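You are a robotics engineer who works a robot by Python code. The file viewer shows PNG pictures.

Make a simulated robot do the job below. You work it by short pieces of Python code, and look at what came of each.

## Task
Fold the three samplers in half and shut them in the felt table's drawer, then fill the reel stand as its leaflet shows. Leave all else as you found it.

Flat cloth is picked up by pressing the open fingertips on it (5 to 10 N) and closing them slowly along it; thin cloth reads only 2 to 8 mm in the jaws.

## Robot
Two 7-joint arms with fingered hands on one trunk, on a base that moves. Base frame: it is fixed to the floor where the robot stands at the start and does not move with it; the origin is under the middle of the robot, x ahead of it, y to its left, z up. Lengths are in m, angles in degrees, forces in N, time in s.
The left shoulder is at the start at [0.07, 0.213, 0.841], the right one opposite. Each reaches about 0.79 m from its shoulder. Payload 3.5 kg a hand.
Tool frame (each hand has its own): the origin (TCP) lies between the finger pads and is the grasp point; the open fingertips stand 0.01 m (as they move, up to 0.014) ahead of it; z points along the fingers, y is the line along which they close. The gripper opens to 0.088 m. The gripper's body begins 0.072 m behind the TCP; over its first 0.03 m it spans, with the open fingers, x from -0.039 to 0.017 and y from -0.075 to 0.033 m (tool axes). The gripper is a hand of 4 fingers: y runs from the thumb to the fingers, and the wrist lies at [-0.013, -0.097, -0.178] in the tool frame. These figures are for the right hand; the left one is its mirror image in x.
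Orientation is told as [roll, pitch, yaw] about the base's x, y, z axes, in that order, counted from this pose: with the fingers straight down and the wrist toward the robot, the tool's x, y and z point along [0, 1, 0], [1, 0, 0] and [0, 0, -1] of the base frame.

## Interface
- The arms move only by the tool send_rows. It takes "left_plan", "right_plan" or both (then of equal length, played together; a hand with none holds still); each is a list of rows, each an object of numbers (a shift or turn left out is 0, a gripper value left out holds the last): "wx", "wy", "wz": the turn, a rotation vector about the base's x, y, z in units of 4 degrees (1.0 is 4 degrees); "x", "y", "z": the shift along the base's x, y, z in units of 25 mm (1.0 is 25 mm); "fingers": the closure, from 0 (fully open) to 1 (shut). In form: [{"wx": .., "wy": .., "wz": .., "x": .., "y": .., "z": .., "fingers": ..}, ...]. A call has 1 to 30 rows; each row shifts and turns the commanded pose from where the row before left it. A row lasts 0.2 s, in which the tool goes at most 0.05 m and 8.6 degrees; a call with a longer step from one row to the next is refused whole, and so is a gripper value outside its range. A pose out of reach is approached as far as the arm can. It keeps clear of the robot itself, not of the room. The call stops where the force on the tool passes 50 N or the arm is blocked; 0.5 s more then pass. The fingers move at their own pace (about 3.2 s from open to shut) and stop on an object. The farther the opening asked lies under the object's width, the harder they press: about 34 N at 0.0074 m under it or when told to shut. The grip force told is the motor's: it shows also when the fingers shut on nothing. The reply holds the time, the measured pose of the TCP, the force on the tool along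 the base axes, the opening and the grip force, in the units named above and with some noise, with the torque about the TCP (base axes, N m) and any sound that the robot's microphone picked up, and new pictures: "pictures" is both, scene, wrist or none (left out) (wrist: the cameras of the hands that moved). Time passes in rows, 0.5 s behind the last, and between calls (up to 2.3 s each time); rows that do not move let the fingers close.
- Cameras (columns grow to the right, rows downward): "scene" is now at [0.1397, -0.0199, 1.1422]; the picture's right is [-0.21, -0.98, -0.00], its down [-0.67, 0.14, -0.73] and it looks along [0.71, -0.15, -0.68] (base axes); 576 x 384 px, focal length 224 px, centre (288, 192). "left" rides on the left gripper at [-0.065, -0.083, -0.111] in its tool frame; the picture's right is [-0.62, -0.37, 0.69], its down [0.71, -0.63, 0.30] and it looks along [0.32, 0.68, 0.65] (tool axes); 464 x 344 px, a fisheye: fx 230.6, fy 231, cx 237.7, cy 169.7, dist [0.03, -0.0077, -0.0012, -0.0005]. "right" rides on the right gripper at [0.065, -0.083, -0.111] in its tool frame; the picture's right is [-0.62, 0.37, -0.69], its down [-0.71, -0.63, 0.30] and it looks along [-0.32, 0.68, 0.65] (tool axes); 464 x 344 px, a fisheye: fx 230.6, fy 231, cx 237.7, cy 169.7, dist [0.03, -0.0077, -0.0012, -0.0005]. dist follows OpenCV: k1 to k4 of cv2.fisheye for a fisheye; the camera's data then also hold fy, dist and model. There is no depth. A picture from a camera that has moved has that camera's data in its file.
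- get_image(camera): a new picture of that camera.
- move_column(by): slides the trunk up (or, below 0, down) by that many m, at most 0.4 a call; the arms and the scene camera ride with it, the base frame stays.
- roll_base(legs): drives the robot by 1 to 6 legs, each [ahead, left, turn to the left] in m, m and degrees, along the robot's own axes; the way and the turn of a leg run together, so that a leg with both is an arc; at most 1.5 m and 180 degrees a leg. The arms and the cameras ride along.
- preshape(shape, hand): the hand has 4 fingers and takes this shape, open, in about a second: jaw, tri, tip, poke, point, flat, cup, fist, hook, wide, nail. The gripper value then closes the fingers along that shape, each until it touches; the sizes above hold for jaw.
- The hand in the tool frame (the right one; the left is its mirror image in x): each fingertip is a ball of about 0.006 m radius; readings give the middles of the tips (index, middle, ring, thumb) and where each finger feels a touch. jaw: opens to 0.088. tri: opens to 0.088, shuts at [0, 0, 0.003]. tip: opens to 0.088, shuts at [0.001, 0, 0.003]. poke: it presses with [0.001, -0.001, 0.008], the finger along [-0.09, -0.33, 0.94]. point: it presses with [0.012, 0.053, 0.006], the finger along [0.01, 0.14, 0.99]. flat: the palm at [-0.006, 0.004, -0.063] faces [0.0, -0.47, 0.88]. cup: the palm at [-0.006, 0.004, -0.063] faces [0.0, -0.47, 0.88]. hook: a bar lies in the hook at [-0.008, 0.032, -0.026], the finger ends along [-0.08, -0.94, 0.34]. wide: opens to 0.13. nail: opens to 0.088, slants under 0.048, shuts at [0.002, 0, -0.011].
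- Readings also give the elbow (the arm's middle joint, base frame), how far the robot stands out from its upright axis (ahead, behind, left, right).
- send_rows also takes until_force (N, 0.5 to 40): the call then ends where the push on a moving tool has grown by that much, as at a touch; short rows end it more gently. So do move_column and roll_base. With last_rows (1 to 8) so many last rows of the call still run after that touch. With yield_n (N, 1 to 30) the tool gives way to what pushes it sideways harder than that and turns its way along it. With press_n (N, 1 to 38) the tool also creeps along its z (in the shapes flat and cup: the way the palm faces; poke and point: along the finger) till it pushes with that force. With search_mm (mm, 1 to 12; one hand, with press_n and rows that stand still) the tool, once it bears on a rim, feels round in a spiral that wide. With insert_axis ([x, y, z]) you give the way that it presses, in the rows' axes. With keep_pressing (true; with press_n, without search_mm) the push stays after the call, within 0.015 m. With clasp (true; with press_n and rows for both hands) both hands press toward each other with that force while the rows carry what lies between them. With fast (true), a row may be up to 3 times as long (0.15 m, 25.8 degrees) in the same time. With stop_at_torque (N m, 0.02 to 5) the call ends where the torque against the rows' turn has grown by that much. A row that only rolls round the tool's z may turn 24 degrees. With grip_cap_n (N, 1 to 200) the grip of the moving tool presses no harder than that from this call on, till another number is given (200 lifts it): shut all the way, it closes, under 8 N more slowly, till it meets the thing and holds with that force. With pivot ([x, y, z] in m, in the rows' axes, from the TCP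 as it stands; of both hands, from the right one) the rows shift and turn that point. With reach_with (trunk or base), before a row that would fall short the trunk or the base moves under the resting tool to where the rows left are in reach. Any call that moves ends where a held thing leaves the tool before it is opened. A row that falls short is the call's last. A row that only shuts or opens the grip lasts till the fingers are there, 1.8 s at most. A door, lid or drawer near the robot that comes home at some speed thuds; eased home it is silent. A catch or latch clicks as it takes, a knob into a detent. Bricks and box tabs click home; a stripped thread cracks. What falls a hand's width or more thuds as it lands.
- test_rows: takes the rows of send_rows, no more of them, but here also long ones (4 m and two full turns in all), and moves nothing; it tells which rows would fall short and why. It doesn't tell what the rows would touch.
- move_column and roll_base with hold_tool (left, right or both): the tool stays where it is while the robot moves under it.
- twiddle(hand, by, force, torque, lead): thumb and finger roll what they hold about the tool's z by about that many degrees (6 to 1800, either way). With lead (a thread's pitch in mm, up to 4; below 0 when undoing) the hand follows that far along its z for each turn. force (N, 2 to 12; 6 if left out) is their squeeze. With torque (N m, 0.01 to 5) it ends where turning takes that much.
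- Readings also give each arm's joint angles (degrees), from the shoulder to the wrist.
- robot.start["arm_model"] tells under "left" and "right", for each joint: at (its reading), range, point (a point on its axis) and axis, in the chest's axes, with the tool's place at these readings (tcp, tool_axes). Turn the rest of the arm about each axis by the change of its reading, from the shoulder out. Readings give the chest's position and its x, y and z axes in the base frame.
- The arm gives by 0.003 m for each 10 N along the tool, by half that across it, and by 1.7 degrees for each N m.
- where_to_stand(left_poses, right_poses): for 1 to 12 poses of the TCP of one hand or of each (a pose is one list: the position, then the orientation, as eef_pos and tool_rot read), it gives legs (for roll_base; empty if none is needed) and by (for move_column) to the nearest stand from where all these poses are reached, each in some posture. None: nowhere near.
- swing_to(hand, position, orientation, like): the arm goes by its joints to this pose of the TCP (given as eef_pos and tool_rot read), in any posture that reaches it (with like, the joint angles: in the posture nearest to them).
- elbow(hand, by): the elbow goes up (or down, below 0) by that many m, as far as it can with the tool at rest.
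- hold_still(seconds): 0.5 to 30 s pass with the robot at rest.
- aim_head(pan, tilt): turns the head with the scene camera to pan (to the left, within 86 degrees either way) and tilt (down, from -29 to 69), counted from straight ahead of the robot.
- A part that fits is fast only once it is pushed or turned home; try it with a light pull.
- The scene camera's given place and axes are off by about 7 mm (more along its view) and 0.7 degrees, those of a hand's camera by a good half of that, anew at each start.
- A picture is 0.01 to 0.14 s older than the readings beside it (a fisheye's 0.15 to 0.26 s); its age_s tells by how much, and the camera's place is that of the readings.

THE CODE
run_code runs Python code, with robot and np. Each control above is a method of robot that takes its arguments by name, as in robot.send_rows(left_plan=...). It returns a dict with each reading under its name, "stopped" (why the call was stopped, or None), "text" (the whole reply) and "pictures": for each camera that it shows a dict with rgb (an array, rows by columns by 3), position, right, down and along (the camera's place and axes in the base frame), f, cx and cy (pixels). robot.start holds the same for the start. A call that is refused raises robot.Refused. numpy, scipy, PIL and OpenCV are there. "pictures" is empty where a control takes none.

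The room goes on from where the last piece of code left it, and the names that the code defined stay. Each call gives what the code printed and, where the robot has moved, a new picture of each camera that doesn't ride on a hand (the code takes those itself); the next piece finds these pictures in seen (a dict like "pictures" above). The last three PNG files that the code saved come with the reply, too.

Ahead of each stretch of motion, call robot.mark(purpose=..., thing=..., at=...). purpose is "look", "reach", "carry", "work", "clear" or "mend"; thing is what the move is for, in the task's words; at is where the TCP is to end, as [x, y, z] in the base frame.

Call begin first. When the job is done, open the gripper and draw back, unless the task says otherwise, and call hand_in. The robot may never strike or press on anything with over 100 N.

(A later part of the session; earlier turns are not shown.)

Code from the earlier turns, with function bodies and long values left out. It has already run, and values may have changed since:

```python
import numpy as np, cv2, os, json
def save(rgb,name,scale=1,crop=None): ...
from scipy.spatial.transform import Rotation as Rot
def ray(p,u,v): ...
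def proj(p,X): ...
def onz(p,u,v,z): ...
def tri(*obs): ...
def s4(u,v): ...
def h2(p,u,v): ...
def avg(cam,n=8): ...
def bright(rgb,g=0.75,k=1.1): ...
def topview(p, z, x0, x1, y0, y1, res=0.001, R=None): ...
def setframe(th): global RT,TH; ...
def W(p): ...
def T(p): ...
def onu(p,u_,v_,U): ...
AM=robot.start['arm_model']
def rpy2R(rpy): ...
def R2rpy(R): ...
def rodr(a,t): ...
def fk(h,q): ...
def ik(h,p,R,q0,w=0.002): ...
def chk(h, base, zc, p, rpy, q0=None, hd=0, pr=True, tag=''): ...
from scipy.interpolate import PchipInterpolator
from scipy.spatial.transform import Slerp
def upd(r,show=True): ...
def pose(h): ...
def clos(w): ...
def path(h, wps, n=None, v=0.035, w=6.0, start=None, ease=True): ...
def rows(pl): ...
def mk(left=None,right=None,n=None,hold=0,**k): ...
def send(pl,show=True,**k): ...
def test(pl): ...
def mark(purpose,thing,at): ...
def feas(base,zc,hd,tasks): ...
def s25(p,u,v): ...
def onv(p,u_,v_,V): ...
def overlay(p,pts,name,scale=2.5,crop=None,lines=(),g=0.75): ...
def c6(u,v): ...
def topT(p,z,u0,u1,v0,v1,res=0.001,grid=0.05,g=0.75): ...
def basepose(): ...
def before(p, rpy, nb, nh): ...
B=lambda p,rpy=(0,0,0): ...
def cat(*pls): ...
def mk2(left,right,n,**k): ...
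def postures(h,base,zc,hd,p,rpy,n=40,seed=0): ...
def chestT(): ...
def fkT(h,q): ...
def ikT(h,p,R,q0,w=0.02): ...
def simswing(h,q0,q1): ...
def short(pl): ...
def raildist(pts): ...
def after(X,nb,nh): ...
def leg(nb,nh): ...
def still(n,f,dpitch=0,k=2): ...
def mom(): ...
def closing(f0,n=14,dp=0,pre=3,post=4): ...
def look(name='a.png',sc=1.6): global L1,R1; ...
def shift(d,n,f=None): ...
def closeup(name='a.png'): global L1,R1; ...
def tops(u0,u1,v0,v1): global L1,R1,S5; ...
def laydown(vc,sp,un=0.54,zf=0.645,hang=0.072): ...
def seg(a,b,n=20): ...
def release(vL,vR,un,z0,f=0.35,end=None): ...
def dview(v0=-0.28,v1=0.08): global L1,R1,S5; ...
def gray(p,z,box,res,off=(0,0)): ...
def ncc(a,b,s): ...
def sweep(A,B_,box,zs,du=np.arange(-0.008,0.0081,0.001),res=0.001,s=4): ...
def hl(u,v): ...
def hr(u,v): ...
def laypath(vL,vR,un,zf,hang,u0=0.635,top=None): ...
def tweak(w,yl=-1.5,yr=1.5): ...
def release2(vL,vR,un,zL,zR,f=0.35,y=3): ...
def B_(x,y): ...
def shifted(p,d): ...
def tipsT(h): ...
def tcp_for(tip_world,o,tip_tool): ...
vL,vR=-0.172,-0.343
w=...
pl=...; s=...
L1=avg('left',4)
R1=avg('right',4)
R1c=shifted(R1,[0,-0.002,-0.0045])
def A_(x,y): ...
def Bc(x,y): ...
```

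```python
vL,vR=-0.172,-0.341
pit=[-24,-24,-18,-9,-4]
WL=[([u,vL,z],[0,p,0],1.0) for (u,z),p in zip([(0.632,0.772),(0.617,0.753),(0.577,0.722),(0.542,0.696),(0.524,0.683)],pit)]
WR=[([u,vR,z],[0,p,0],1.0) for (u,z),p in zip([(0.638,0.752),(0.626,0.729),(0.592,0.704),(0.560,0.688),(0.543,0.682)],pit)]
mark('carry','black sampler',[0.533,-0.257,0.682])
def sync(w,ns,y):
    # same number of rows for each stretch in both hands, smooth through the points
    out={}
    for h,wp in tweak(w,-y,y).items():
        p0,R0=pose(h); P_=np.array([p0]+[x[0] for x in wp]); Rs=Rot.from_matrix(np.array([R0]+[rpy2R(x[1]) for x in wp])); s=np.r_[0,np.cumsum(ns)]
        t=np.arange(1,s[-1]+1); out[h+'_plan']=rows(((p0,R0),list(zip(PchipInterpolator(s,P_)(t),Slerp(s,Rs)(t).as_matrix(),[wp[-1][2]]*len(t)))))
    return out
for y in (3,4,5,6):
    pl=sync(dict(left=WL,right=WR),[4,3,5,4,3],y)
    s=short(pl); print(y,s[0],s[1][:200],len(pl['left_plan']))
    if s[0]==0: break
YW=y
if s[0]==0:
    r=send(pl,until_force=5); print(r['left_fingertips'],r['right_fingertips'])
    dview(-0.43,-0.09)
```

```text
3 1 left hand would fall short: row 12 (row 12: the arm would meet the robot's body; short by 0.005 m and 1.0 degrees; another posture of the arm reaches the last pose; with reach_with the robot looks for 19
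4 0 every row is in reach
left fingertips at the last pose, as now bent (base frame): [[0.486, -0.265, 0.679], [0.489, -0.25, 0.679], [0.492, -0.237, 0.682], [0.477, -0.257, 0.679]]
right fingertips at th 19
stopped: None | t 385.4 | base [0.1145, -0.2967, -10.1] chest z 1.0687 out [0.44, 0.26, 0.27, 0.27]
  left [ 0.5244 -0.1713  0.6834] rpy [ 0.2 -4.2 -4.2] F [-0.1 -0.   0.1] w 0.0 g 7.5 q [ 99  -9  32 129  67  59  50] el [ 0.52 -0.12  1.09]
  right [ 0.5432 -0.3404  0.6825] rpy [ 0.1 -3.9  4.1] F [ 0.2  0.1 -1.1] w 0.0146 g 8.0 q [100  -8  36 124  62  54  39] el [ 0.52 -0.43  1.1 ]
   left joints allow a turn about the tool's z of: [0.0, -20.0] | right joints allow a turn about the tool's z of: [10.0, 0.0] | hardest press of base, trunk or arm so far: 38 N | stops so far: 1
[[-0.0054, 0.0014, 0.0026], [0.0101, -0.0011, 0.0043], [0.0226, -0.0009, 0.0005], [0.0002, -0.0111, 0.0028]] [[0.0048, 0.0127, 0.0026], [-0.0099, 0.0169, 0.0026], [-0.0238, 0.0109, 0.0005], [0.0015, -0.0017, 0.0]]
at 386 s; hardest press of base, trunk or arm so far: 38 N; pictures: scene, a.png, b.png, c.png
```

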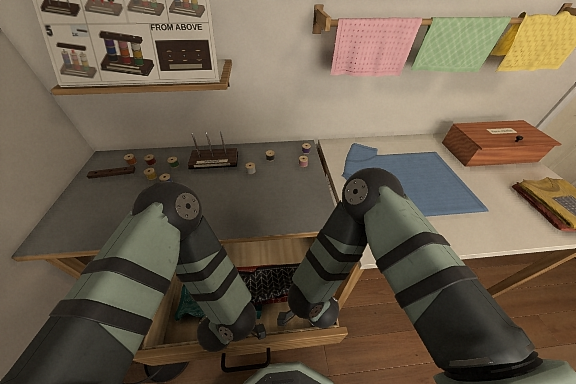

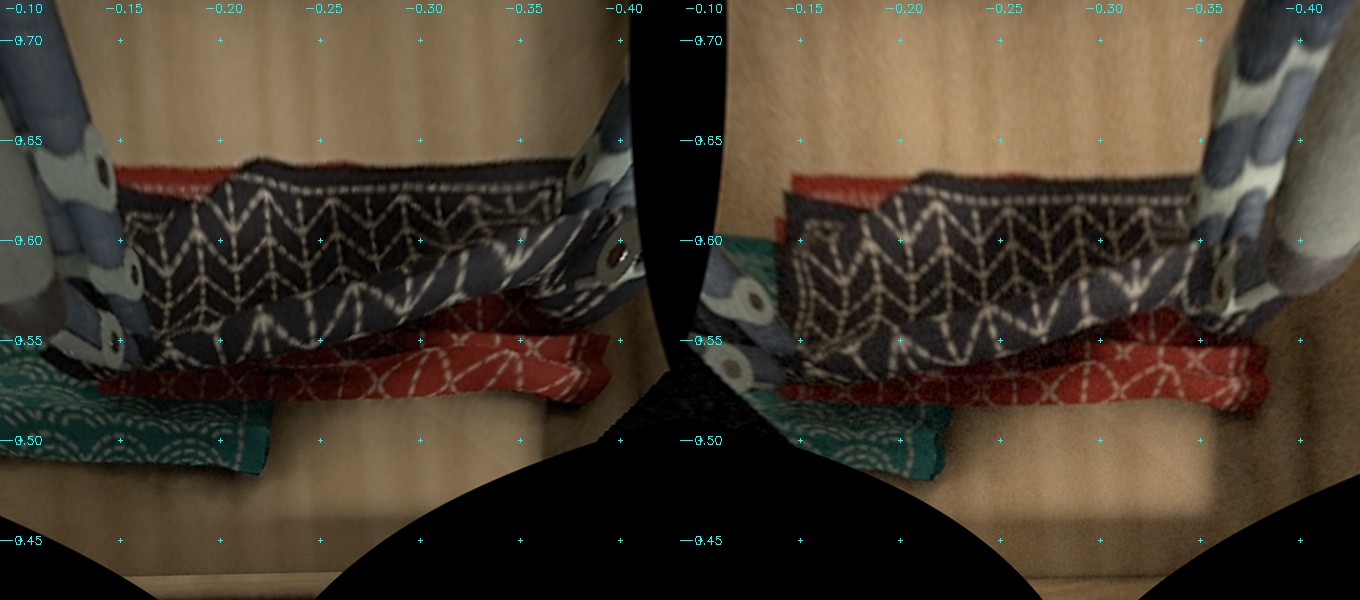

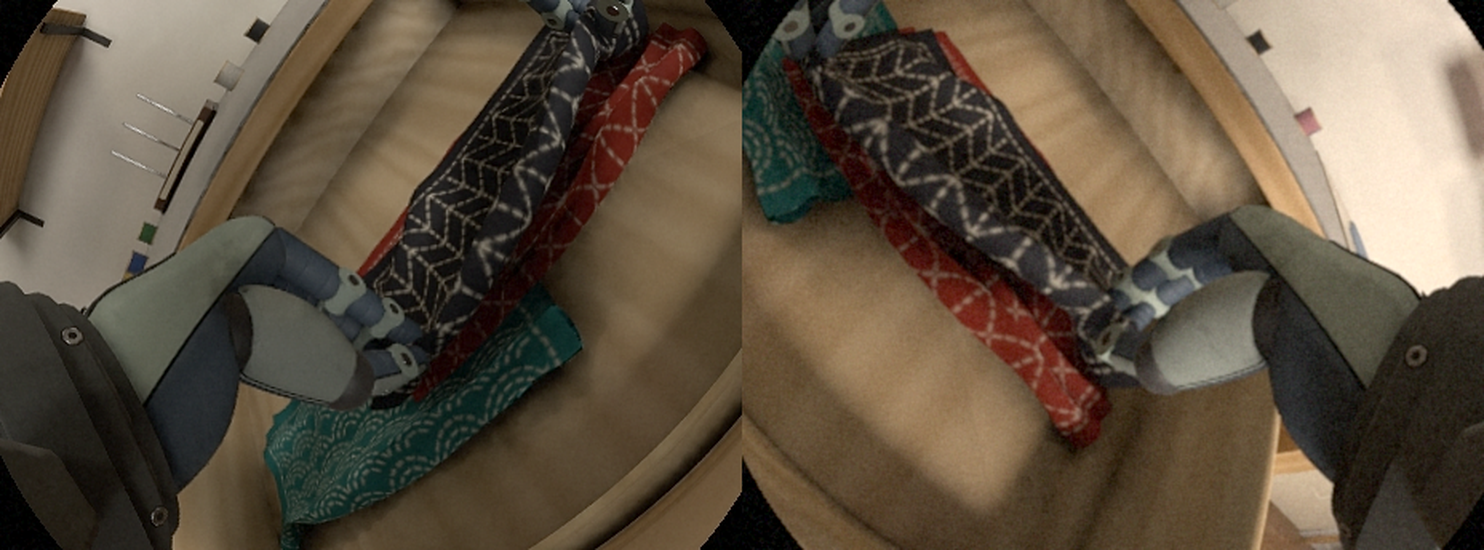

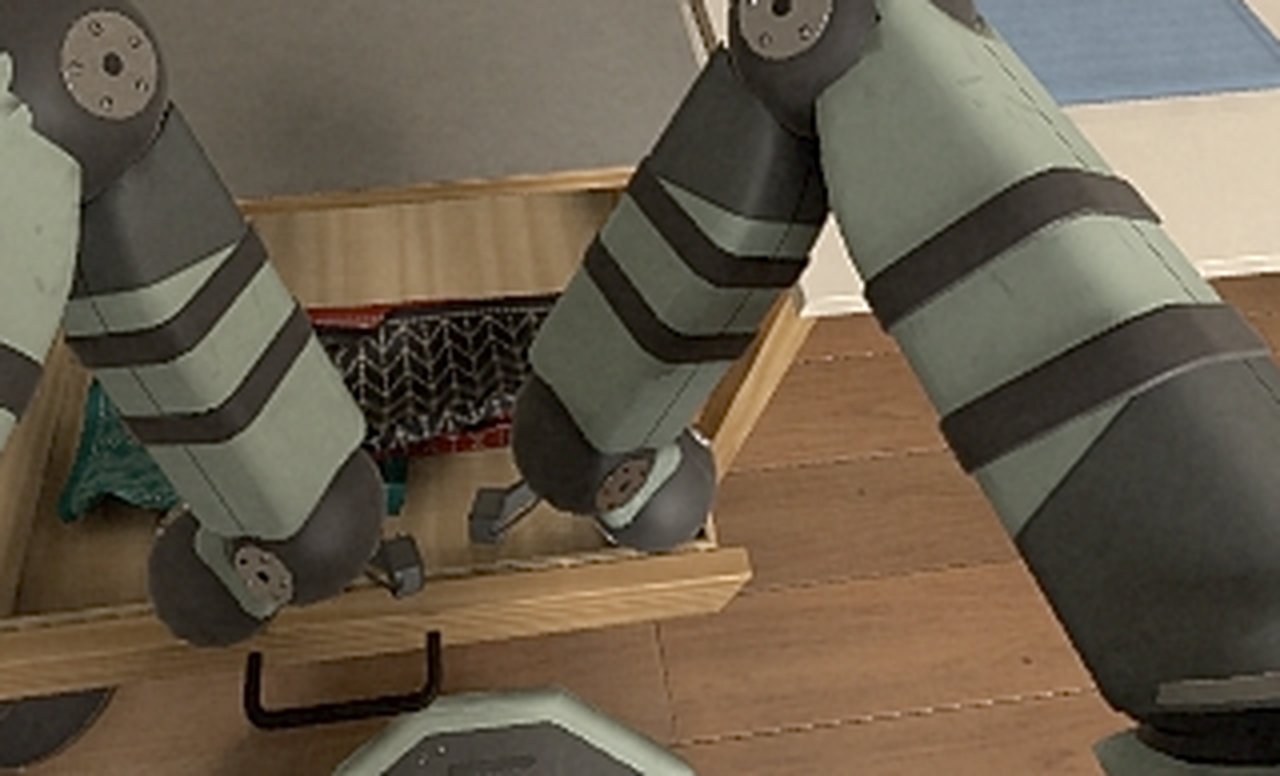

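```python
L1=avg('left',4); R1=avg('right',4)
save(bright(L1['rgb'],0.55),'a.png',4.5,(205,0,445,270))
save(bright(R1['rgb'],0.55),'b.png',4.5,(10,0,270,280))
```

```text
at 386 s; hardest press of base, trunk or arm so far: 38 N; pictures: a.png, b.png
```

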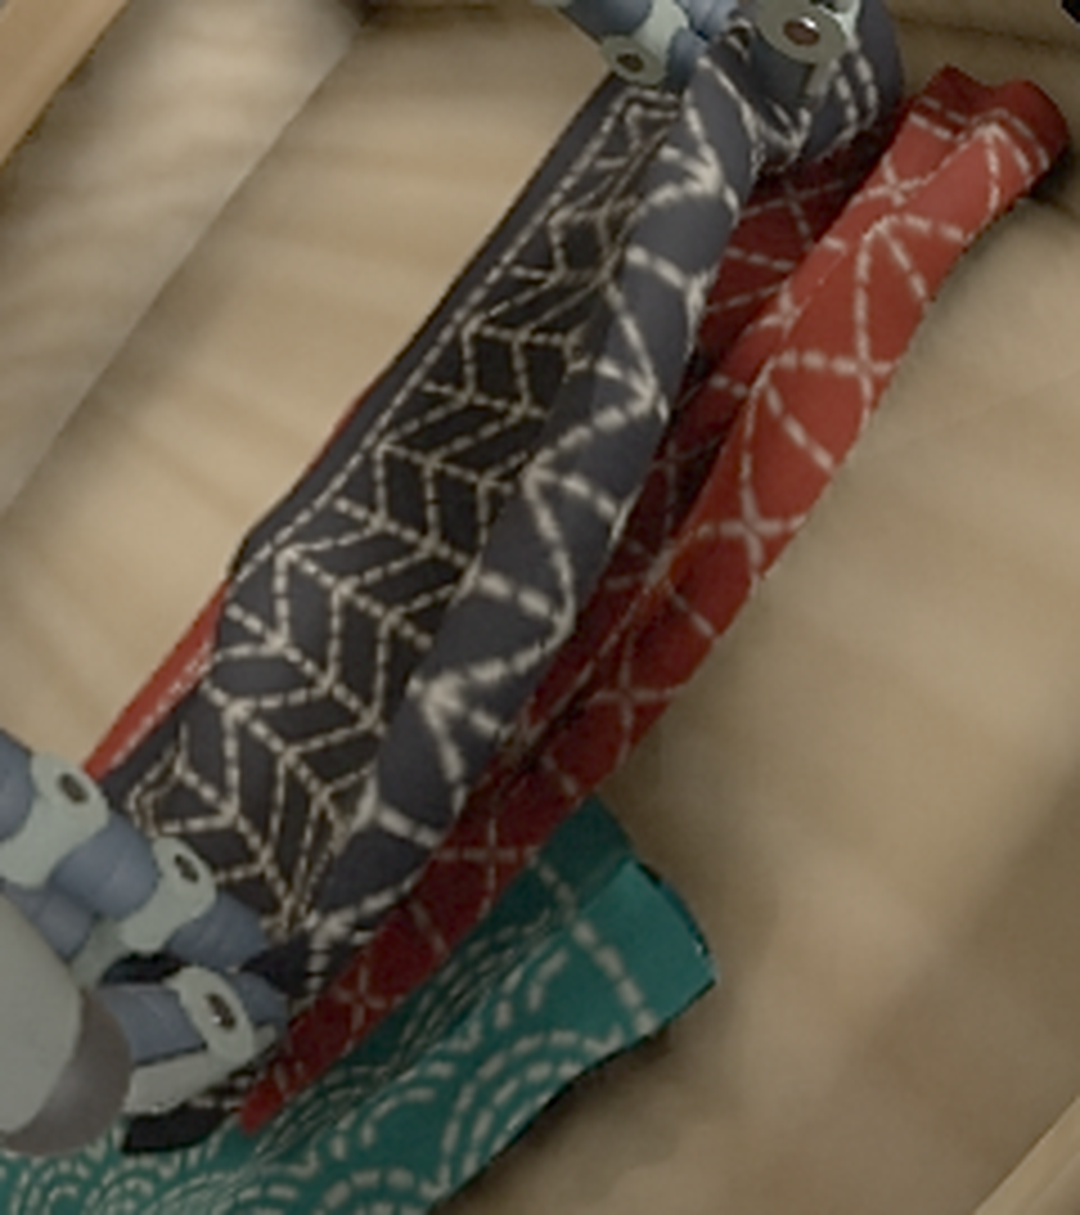

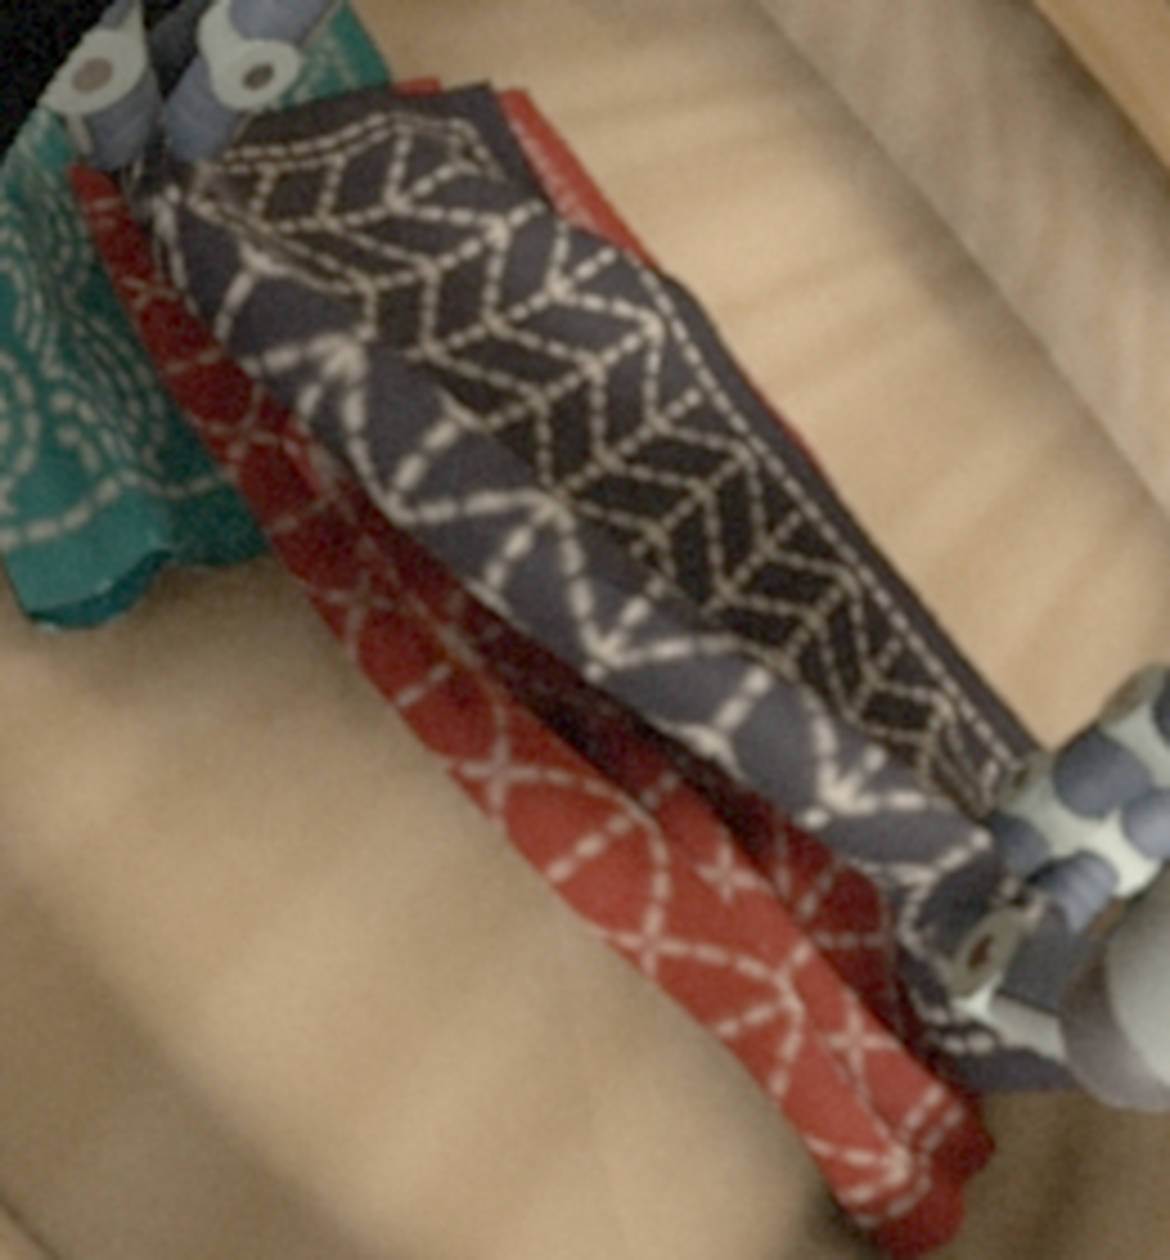

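```python
mark('clear','black sampler',[0.56,-0.257,0.79])
pl={}
for h,v,un,z0,yw,f,b in(('left',-0.171,0.524,0.683,-4,0.55,0.65),('right',-0.341,0.543,0.683,4,0.4,1.0)):
    p=path(h,[([un-0.018*b,v,z0+0.004],[0,-3,yw],None),([un-0.04*b,v,z0+0.012],[0,0,yw],None),([un-0.05*b,v,z0+0.035],[0,1,yw],None),([un-0.033*b,v,z0+0.07],[0,2,yw],None),([0.56,v,z0+0.105],[0,0,yw],None)],n=17,v=0.012)
    rw=rows(p)
    for x in rw: x['fingers']=f
    pl[h+'_plan']=shift([-0.002,0,0.001],2,f)+rw
print(short(pl))
if short(pl)[0]==0:
    r=send(pl,until_force=8)
    dview(-0.43,-0.09)
```

```text
(0, 'every row is in reach\nleft fingertips at the last pose, as now bent (base frame): [[0.52, -0.27, 0.785], [0.521, -0.255, 0.784], [0.524, -0.243, 0.788], [0.509, -0.263, 0.785]]\nright fingertips at the last pose, as now bent (base frame): [[0.504, -0.428, 0.786], [0.507, -0.443, 0.785], [0.5, -0.456, 0.788], [0.49, -0.431, 0.788]]')
stopped: None | t 394.0 | base [0.1145, -0.2967, -10.1] chest z 1.0693 out [0.46, 0.26, 0.33, 0.3]
  left [ 0.5573 -0.1729  0.788 ] rpy [-0.   0.1 -4.1] F [-0.2 -0.   0. ] w 0.038 g 0.2 q [119  12  47 137  59  38  24] el [ 0.5  -0.02  1.19]
  right [ 0.5579 -0.3416  0.7881] rpy [-0.3  0.2  4.2] F [-0.3  0.2 -0.7] w 0.0535 g 0.0 q [120   5  49 134  60  34  28] el [ 0.5  -0.49  1.2 ]
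   left joints allow a turn about the tool's z of: [10.0, -30.0] | right joints allow a turn about the tool's z of: [40.0, -190.0] | hardest press of base, trunk or arm so far: 38 N | stops so far: 1
at 394 s; hardest press of base, trunk or arm so far: 38 N; pictures: scene, a.png, b.png, c.png
```

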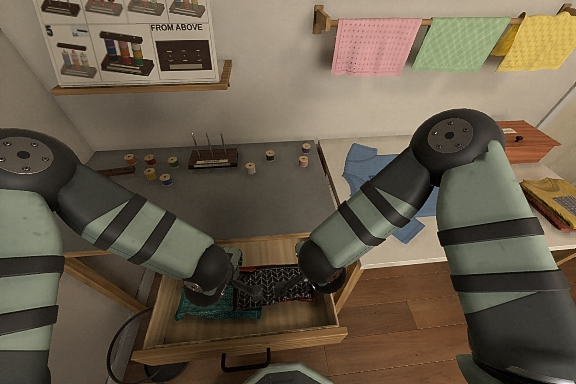

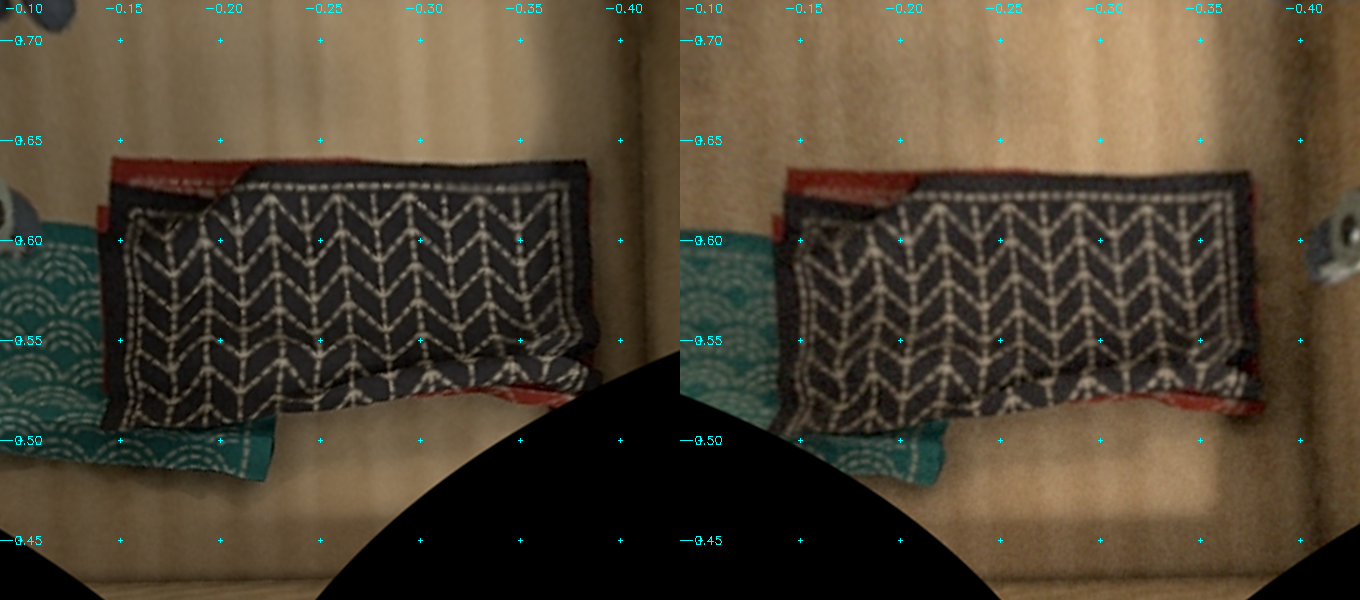

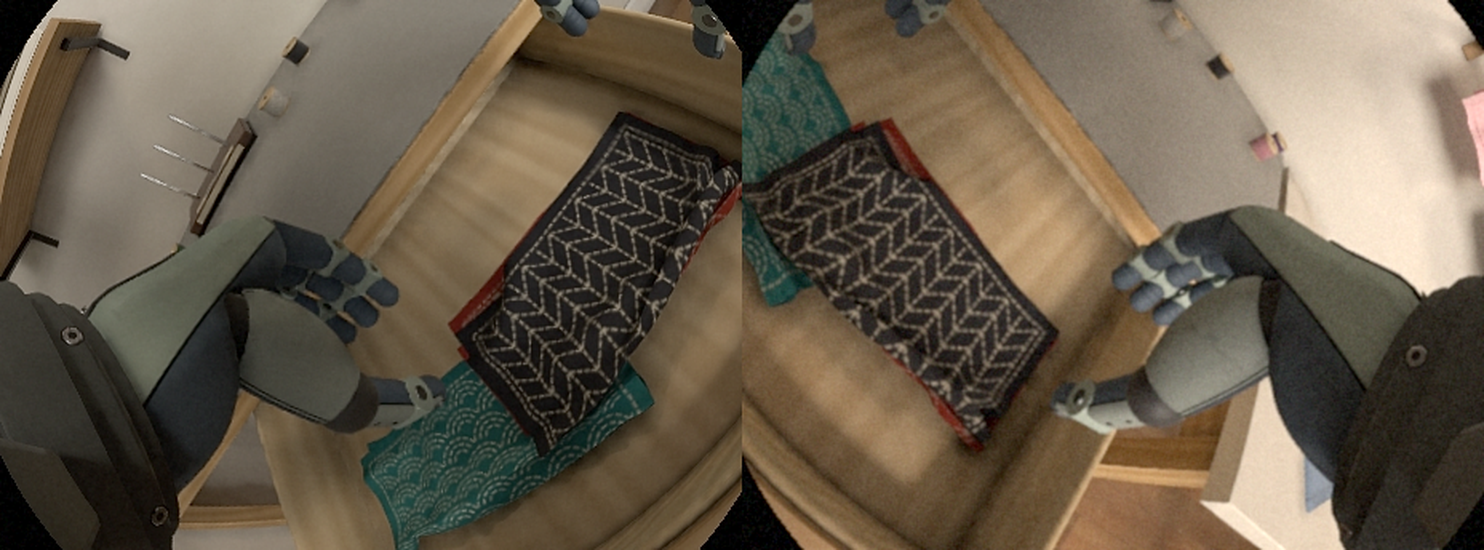

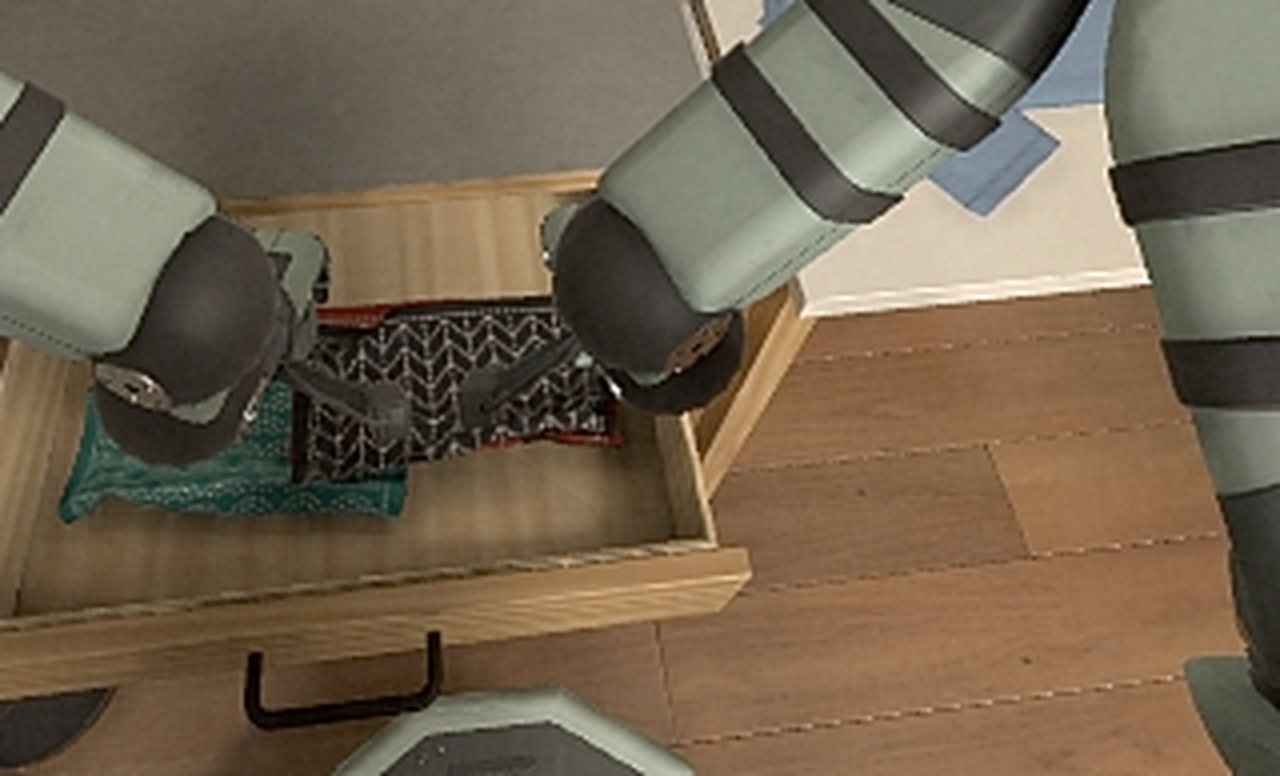

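```python
L1=avg('left',5); R1=avg('right',5)
save(bright(L1['rgb'],0.5),'a.png',5,(265,55,464,300))
save(bright(R1['rgb'],0.5),'b.png',5,(0,60,215,295))
```

```text
at 394 s; hardest press of base, trunk or arm so far: 38 N; pictures: a.png, b.png
```

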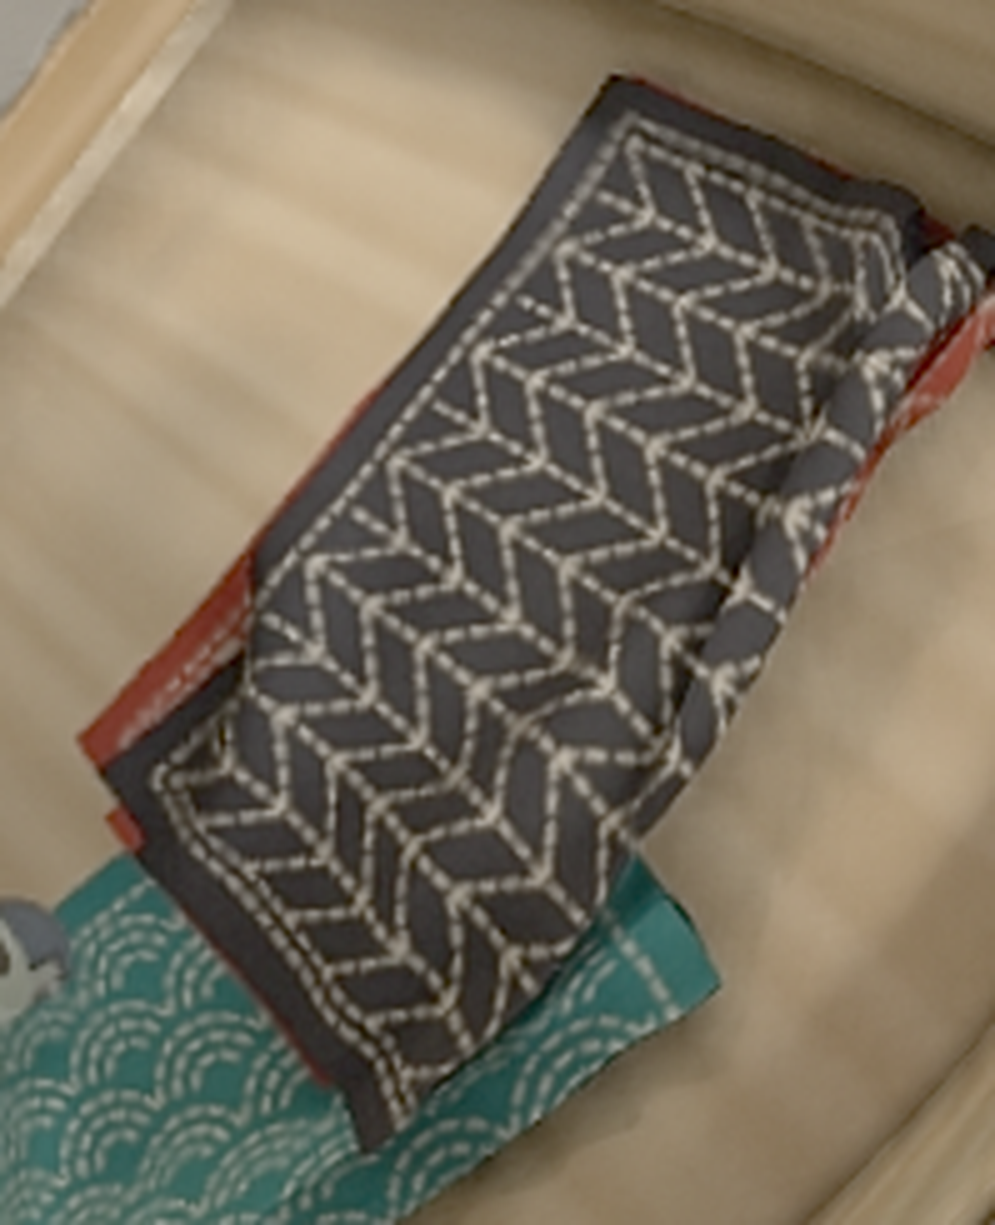

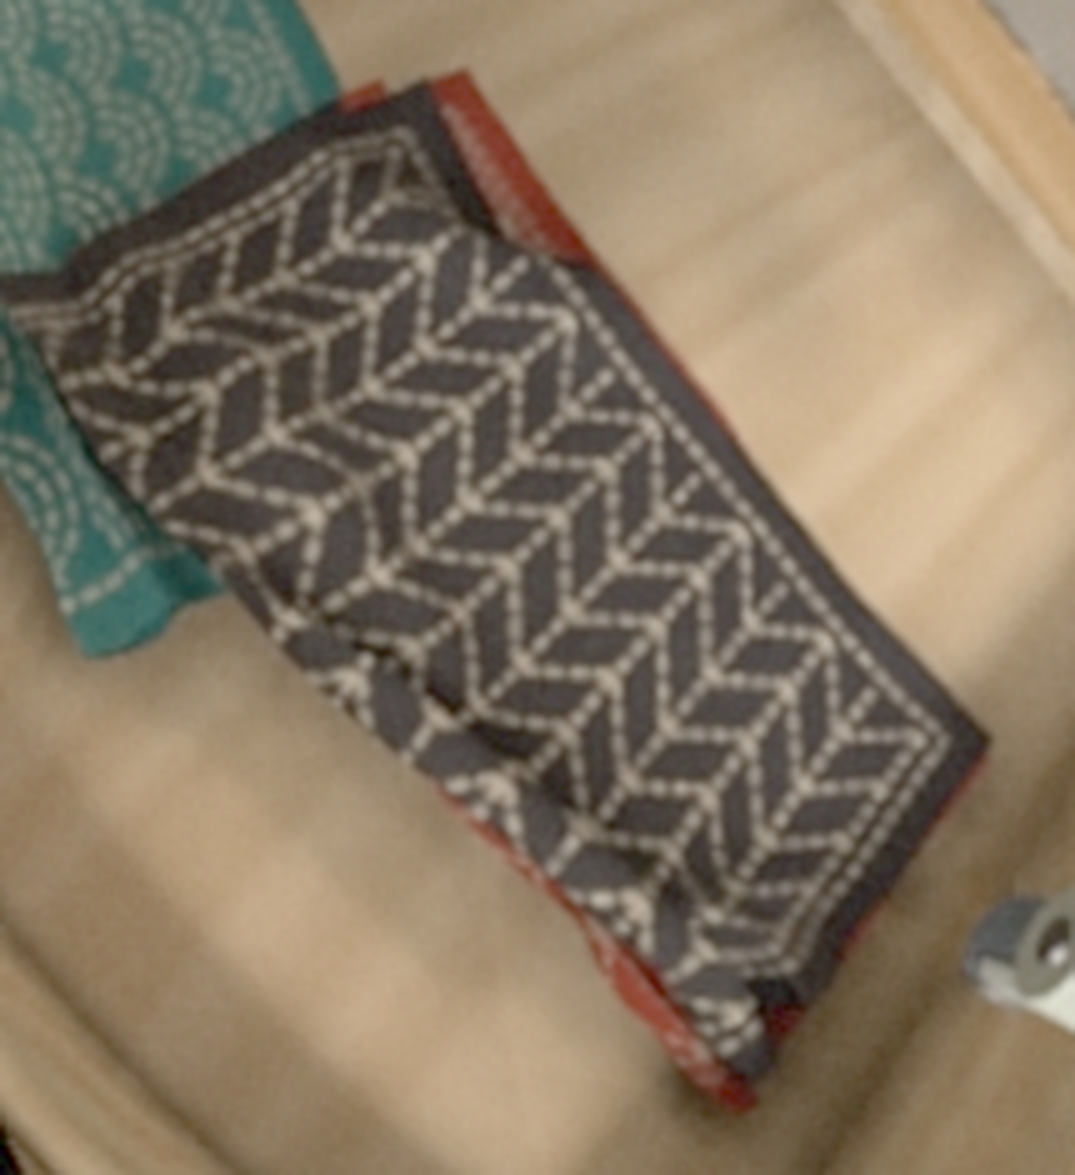

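```python
away={'right':[([0.62,-0.50,0.84],[0,-20,10],0.4)],'left':[([0.62,0.0,0.84],[0,-20,-10],0.4)]}
for h,v,yaw in (('left',-0.20,-30),('left',-0.22,-60),('left',-0.33,-45),('left',-0.33,-70),('right',-0.16,45),('right',-0.16,70),('right',-0.05,50)):
    u=0.362 if -0.24<v<-0.12 else 0.388
    w={h:[([0.45,v,0.785],[0,0,yaw*0.8],0.9),([u,v,0.765],[0,0,yaw],0.9),([u,v,0.678],[0,0,yaw],0.9)]}
    o_='right' if h=='left' else 'left'; w[o_]=away[o_]
    pl=mk(**w); s=short(pl); print(h,v,yaw,s[0],s[1][:260].replace('\n',' | '))
```

```text
left -0.2 -30 6 left hand would fall short: row 3, 4, 5, 6, 7, 8 (row 3: joint 4 at its end (1 is at the shoulder); short by 0.015 m and 2.0 degrees; the last pose is in reach with the trunk moved by 0.05 m; with reach_with the robot looks for a place from which the rows are 
left -0.22 -60 6 left hand would fall short: row 7, 8, 9, 10, 11, 12 (row 7: joint 4 at its end (1 is at the shoulder); short by 0.006 m and 2.0 degrees; another posture of the arm reaches the last pose; with reach_with the robot looks for a place from which the rows are in re
left -0.33 -45 2 left hand would fall short: row 8, 9 (row 8: the arm would meet the robot's body; short by 0.005 m and 1.0 degrees; another posture of the arm reaches the last pose; with reach_with the robot looks for a place from which the rows are in reach) | left fingertips 
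left -0.33 -70 1 left hand would fall short: row 14 (row 14: the arm would meet the robot's body; short by 0.021 m and 5.0 degrees; another posture of the arm reaches the last pose; with reach_with the robot looks for a place from which the rows are in reach) | left fingertips a
right -0.16 45 3 right hand would fall short: row 9, 10, 11 (row 9: the arm would meet the robot's body; short by 0.006 m and 1.0 degrees; another posture of the arm reaches the last pose; with reach_with the robot looks for a place from which the rows are in reach) | left finge
right -0.16 70 2 right hand would fall short: row 13, 14 (row 13: the arm would meet the robot's body; short by 0.024 m and 3.0 degrees; another posture of the arm reaches the last pose; with reach_with the robot looks for a place from which the rows are in reach) | left fingert
right -0.05 50 4 right hand would fall short: row 4, 5, 6, 8 (row 4: the arm would meet the other arm; short by 0.022 m and 2.0 degrees; the last pose is in reach with the trunk moved by 0.05 m; with reach_with the robot looks for a place from which the rows are in reach) | left
at 394 s; hardest press of base, trunk or arm so far: 38 N; pictures: scene
```

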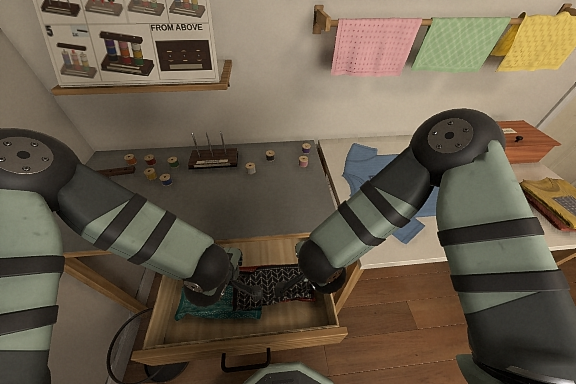

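```python
print(AM['left']['range'],AM['right']['range'])
def Rh(h,psi,phi,pitch=0):
    s,c=np.sin(np.radians(phi)),np.cos(np.radians(phi)); hd=np.array([np.cos(np.radians(psi)),np.sin(np.radians(psi)),0])
    z=s*hd+[0,0,-c]; x=(c*hd+[0,0,s])*(1 if h=='right' else -1); y=np.cross(z,x)
    return np.array([x,y,z]).T
print(R2rpy(Rh('right',0,50)),R2rpy(Rh('left',0,50)))
for h in('left','right'):
    for psi in (0,10,30):
        ps=psi if h=='right' else -psi
        print('psi',ps); postures(h,(0.40,-0.12),1.07,0,[1.07,-0.045,0.92],Rh(h,ps,50),n=25)
```

```text
[[-66.0, 170.0], [-23.0, 147.0], [-147.0, 147.0], [2.0, 144.0], [-84.0, 84.0], [-115.0, 115.0], [-172.0, 172.0]] [[-66.0, 170.0], [-23.0, 147.0], [-147.0, 147.0], [2.0, 144.0], [-84.0, 84.0], [-115.0, 115.0], [-172.0, 172.0]]
[ 50.   0. -90.] [-50.   0.  90.]
psi 0
left [1.07, -0.045, 0.92] 
   sw   99 [ 74  -6  92  48 -76 108 -92] [0.75 0.03 0.99] margin 7
   sw  114 [ 70   4 108  68 -19 107 -46] [0.75 0.09 0.98] margin 8
   sw  131 [ 67   2 126  67  30 107 -10] [0.75 0.08 0.97] margin 8
psi -10
left [1.07, -0.045, 0.92] 
   sw   15 [119 -21  28  68  63   0  94] [ 0.72 -0.02  1.18] margin 2
   sw   53 [107  -8  59  60  82  27  76] [0.75 0.03 1.14] margin 2
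   sw  104 [  72    0   96   60  -82  102 -103] [0.75 0.06 0.98] margin 2
   sw  117 [ 67  10 111  78 -18 101 -51] [0.74 0.12 0.96] margin 14
   sw  132 [ 64   7 128  76  34 101 -14] [0.74 0.11 0.96] margin 14
psi -30
left [1.07, -0.045, 0.92] 
   sw   -3 [130 -21  13  88  31  10  95] [ 0.69 -0.02  1.23] margin 2
   sw   13 [127 -12  25  87  41  15  85] [0.71 0.02 1.22] margin 11
   sw   33 [121  -1  40  85  53  23  74] [0.73 0.07 1.2 ] margin 22
   sw   56 [111   8  59  82  64  35  61] [0.75 0.11 1.16] margin 20
   sw   84 [96 15 85 80 73 51 45] [0.76 0.14 1.1 ] margin 11
   sw  131 [ 54  12 125  88 -36  85 -90] [0.72 0.13 0.91] margin 22
   sw  160 [  48   -9  145   79  -75   65 -147] [0.7  0.03 0.9 ] margin 2
psi 0
right [1.07, -0.045, 0.92] 
psi 10
right [1.07, -0.045, 0.92] 
   sw  119 [ 73 -21 110  40 -15  94 -45] [ 0.73 -0.2   1.  ] margin 2
psi 30
right [1.07, -0.045, 0.92] 
   sw   51 [105 -21  59  49  67  24  60] [ 0.73 -0.2   1.13] margin 2
   sw  120 [ 77  -8 116  58  50  80   2] [ 0.75 -0.27  1.02] margin 15
   sw  138 [  61  -19  122   53  -60   74 -107] [ 0.71 -0.21  0.95] margin 4
at 394 s; hardest press of base, trunk or arm so far: 38 N; pictures: none, as the robot has not moved
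```

```python
NB,NH=(-0.02,-0.22),0
mark('reach','drawer',[0.37,-0.12,0.788])
r=robot.roll_base(legs=[leg(NB,NH)]); upd(r,True); print(basepose())
S=avg('scene',3); L1=avg('left',2); R1=avg('right',2)
save(np.hstack([bright(L1['rgb']),bright(R1['rgb'])]),'b.png',1.6)
save(np.hstack([topT(L1,0.679,0.32,0.48,-0.30,-0.05,0.0004),topT(R1,0.683,0.32,0.48,-0.30,-0.05,0.0004)]),'a.png')
```

```text
stopped: None | t 396.1 | base [-0.0564, -0.2155, -9.8] chest z 1.0691 out [0.46, 0.26, 0.33, 0.29]
  left [ 0.3743 -0.1185  0.7878] rpy [ 0.   0.1 -3.7] F [-0.1 -0.1  0. ] w 0.038 g 0.1 q [119  12  47 137  59  38  24] el [0.31 0.04 1.19]
  right [ 0.3758 -0.2863  0.7883] rpy [-0.2  0.   4.3] F [ 0.1  0.1 -0.8] w 0.0535 g 0.0 q [120   4  49 134  60  35  29] el [ 0.32 -0.43  1.2 ]
   hardest press of base, trunk or arm so far: 38 N | stops so far: 1
(array([-0.0187, -0.222 ]), np.float64(0.03999999999999915))
at 396 s; hardest press of base, trunk or arm so far: 38 N; pictures: scene, b.png, a.png
```

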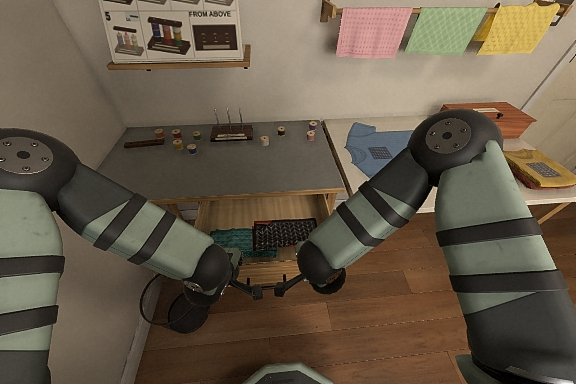

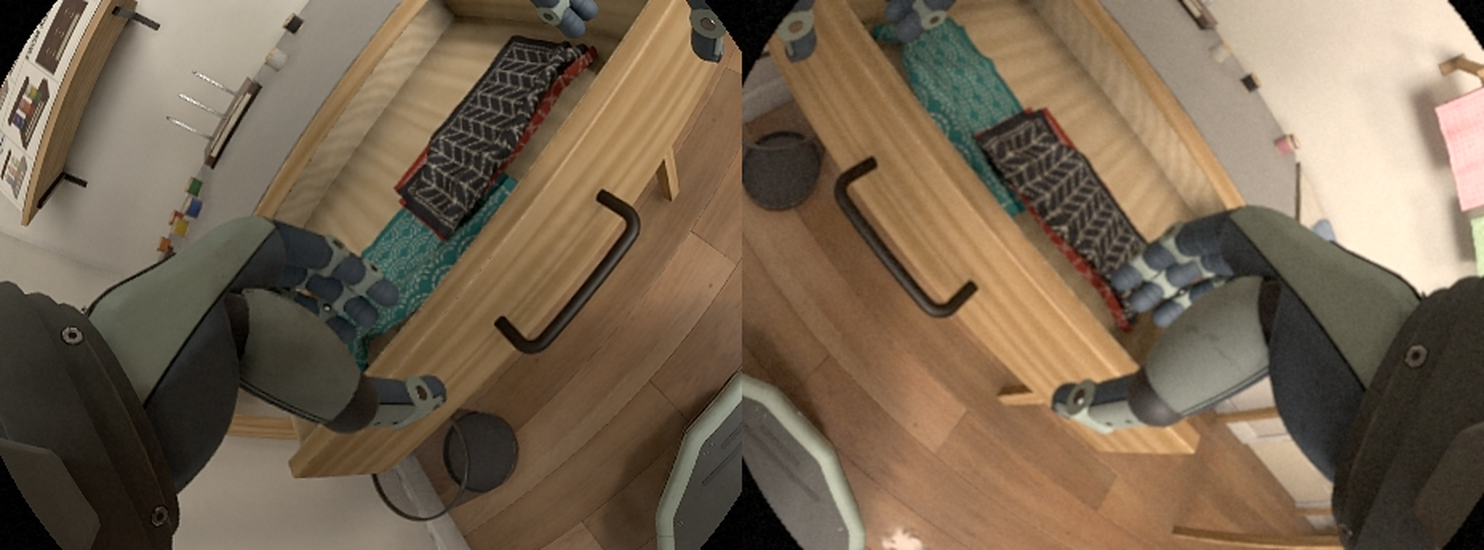

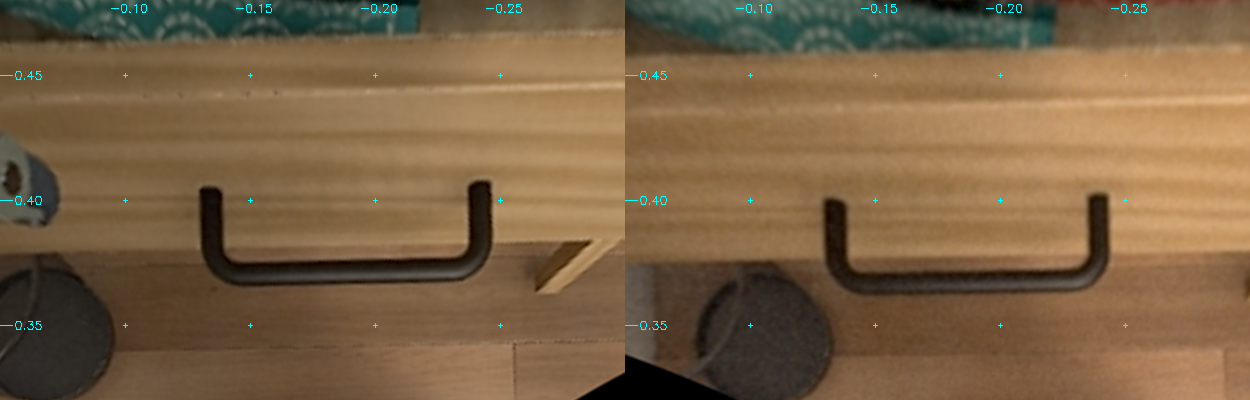

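```python
mark('reach','drawer',[0.342,-0.192,0.672])
pl=mk(left=[([0.345,-0.155,0.755],[0,-10,-3],0.75),([0.338,-0.19,0.70],[0,-22,0],0.9),([0.342,-0.192,0.672],[0,-25,0],0.9)],
      right=[([0.35,-0.42,0.82],[0,-10,-5],0.4),([0.29,-0.58,0.87],[0,-25,-20],0.4)],v=0.028)
print(short(pl),len(pl['left_plan']))
if short(pl)[0]==0:
    r=send(pl)
    L1=avg('left',2); save(bright(L1['rgb']),'a.png',2)
```

```text
(21, "left hand would fall short: row 6, 7, 8, 9, 10, 11, 12, 13, 14 (row 6: the arm would meet the robot's body; short by 0.004 m and 1.0 degrees; another posture of the arm reaches the last pose; with reach_with the robot looks for a place from which the rows are in reach)\nright hand would fall short: row 4, 5, 6, 7, 8, 9, 10, 11, 12, 13, 14, 15 (row 4: joint 4 at its end (1 is at the shoulder); short by 0.012 m and 1.0 degrees; the last pose is in reach with the trunk moved by 0.15 m; with reach_with the robot looks for a place from which the rows are in reach)\nleft fingertips at the last pose, as now bent (base frame): [[0.327, -0.257, 0.679], [0.33, -0.242, 0.681], [0.331, -0.229, 0.683], [0.282, -0.244, 0.659]]\nright fingertips at the last pose, as now bent (base frame): [[0.215, -0.632, 0.88], [0.208, -0.645, 0.88], [0.201, -0.656, 0.884], [0.162, -0.607, 0.853]]") 15
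at 396 s; hardest press of base, trunk or arm so far: 38 N; pictures: scene
```

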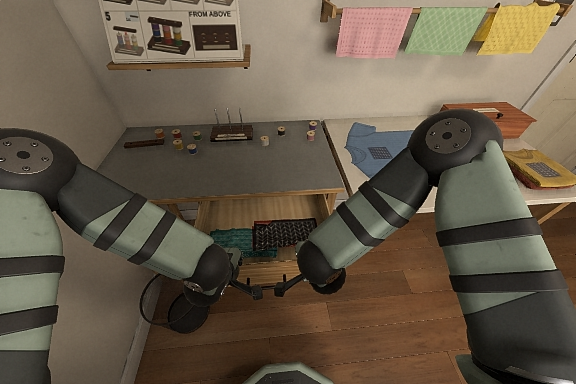

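```python
Rw=[([0.385,-0.42,0.81],[0,-5,-5],0.4),([0.34,-0.68,0.86],[0,-15,-30],0.4)]
for v,pt,yw in ((-0.17,-12,-20),(-0.165,-20,-25),(-0.165,-12,-35),(-0.17,-5,-15),(-0.165,-25,-35)):
    pl=mk(left=[([0.352,-0.14,0.755],[0,pt*0.3,yw*0.5],0.75),([0.340,v+0.003,0.70],[0,pt*0.9,yw],0.9),([0.342,v,0.672],[0,pt,yw],0.9)],right=Rw,v=0.028)
    s=short(pl); print(v,pt,yw,s[0],s[1][:330].replace('\n',' | '),len(pl['left_plan']))
```

```text
-0.17 -12 -20 6 right hand would fall short: row 8, 9, 10, 11, 13, 15 (row 8: joint 4 at its end (1 is at the shoulder); short by 0.012 m and 1.0 degrees; another posture of the arm reaches the last pose; with reach_with the robot looks for a place from which the rows are in reach) | left fingertips at the last pose, as now bent (base frame): [[0 19
-0.165 -20 -25 6 right hand would fall short: row 8, 9, 10, 11, 13, 15 (row 8: joint 4 at its end (1 is at the shoulder); short by 0.012 m and 1.0 degrees; another posture of the arm reaches the last pose; with reach_with the robot looks for a place from which the rows are in reach) | left fingertips at the last pose, as now bent (base frame): [[0 19
-0.165 -12 -35 6 right hand would fall short: row 8, 9, 10, 11, 13, 15 (row 8: joint 4 at its end (1 is at the shoulder); short by 0.012 m and 1.0 degrees; another posture of the arm reaches the last pose; with reach_with the robot looks for a place from which the rows are in reach) | left fingertips at the last pose, as now bent (base frame): [[0 19
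-0.17 -5 -15 6 right hand would fall short: row 8, 9, 10, 11, 13, 15 (row 8: joint 4 at its end (1 is at the shoulder); short by 0.012 m and 1.0 degrees; another posture of the arm reaches the last pose; with reach_with the robot looks for a place from which the rows are in reach) | left fingertips at the last pose, as now bent (base frame): [[0 19
-0.165 -25 -35 6 right hand would fall short: row 8, 9, 10, 11, 13, 15 (row 8: joint 4 at its end (1 is at the shoulder); short by 0.012 m and 1.0 degrees; another posture of the arm reaches the last pose; with reach_with the robot looks for a place from which the rows are in reach) | left fingertips at the last pose, as now bent (base frame): [[0 19
at 396 s; hardest press of base, trunk or arm so far: 38 N; pictures: scene
```

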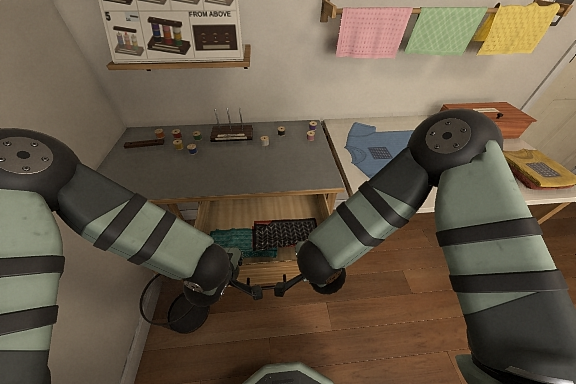

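```python
Rw=[([0.40,-0.41,0.815],[0,-5,-3],0.4),([0.42,-0.53,0.86],[0,-8,-12],0.4)]
v,pt,yw=-0.175,-18,-20
pl=mk(left=[([0.352,-0.145,0.755],[0,pt*0.3,yw*0.5],0.75),([0.338,v+0.003,0.70],[0,pt*0.9,yw],0.9),([0.340,v,0.672],[0,pt,yw],0.9)],right=Rw,v=0.028)
s=short(pl); print(s,len(pl['left_plan']))
if s[0]==0:
    r=send(pl)
    L1=avg('left',2); save(bright(L1['rgb']),'a.png',2)
```

```text
(2, 'left hand would fall short: row 9, 10 (row 9: joint 2, 5 at its end (1 is at the shoulder); short by 0.012 m and 3.0 degrees; another posture of the arm reaches the last pose; with reach_with the robot looks for a place from which the rows are in reach)\nleft fingertips at the last pose, as now bent (base frame): [[0.324, -0.247, 0.676], [0.332, -0.235, 0.677], [0.338, -0.223, 0.68], [0.284, -0.218, 0.662]]\nright fingertips at the last pose, as now bent (base frame): [[0.355, -0.602, 0.86], [0.349, -0.616, 0.86], [0.345, -0.628, 0.864], [0.293, -0.583, 0.852]]') 13
at 396 s; hardest press of base, trunk or arm so far: 38 N; pictures: scene
```

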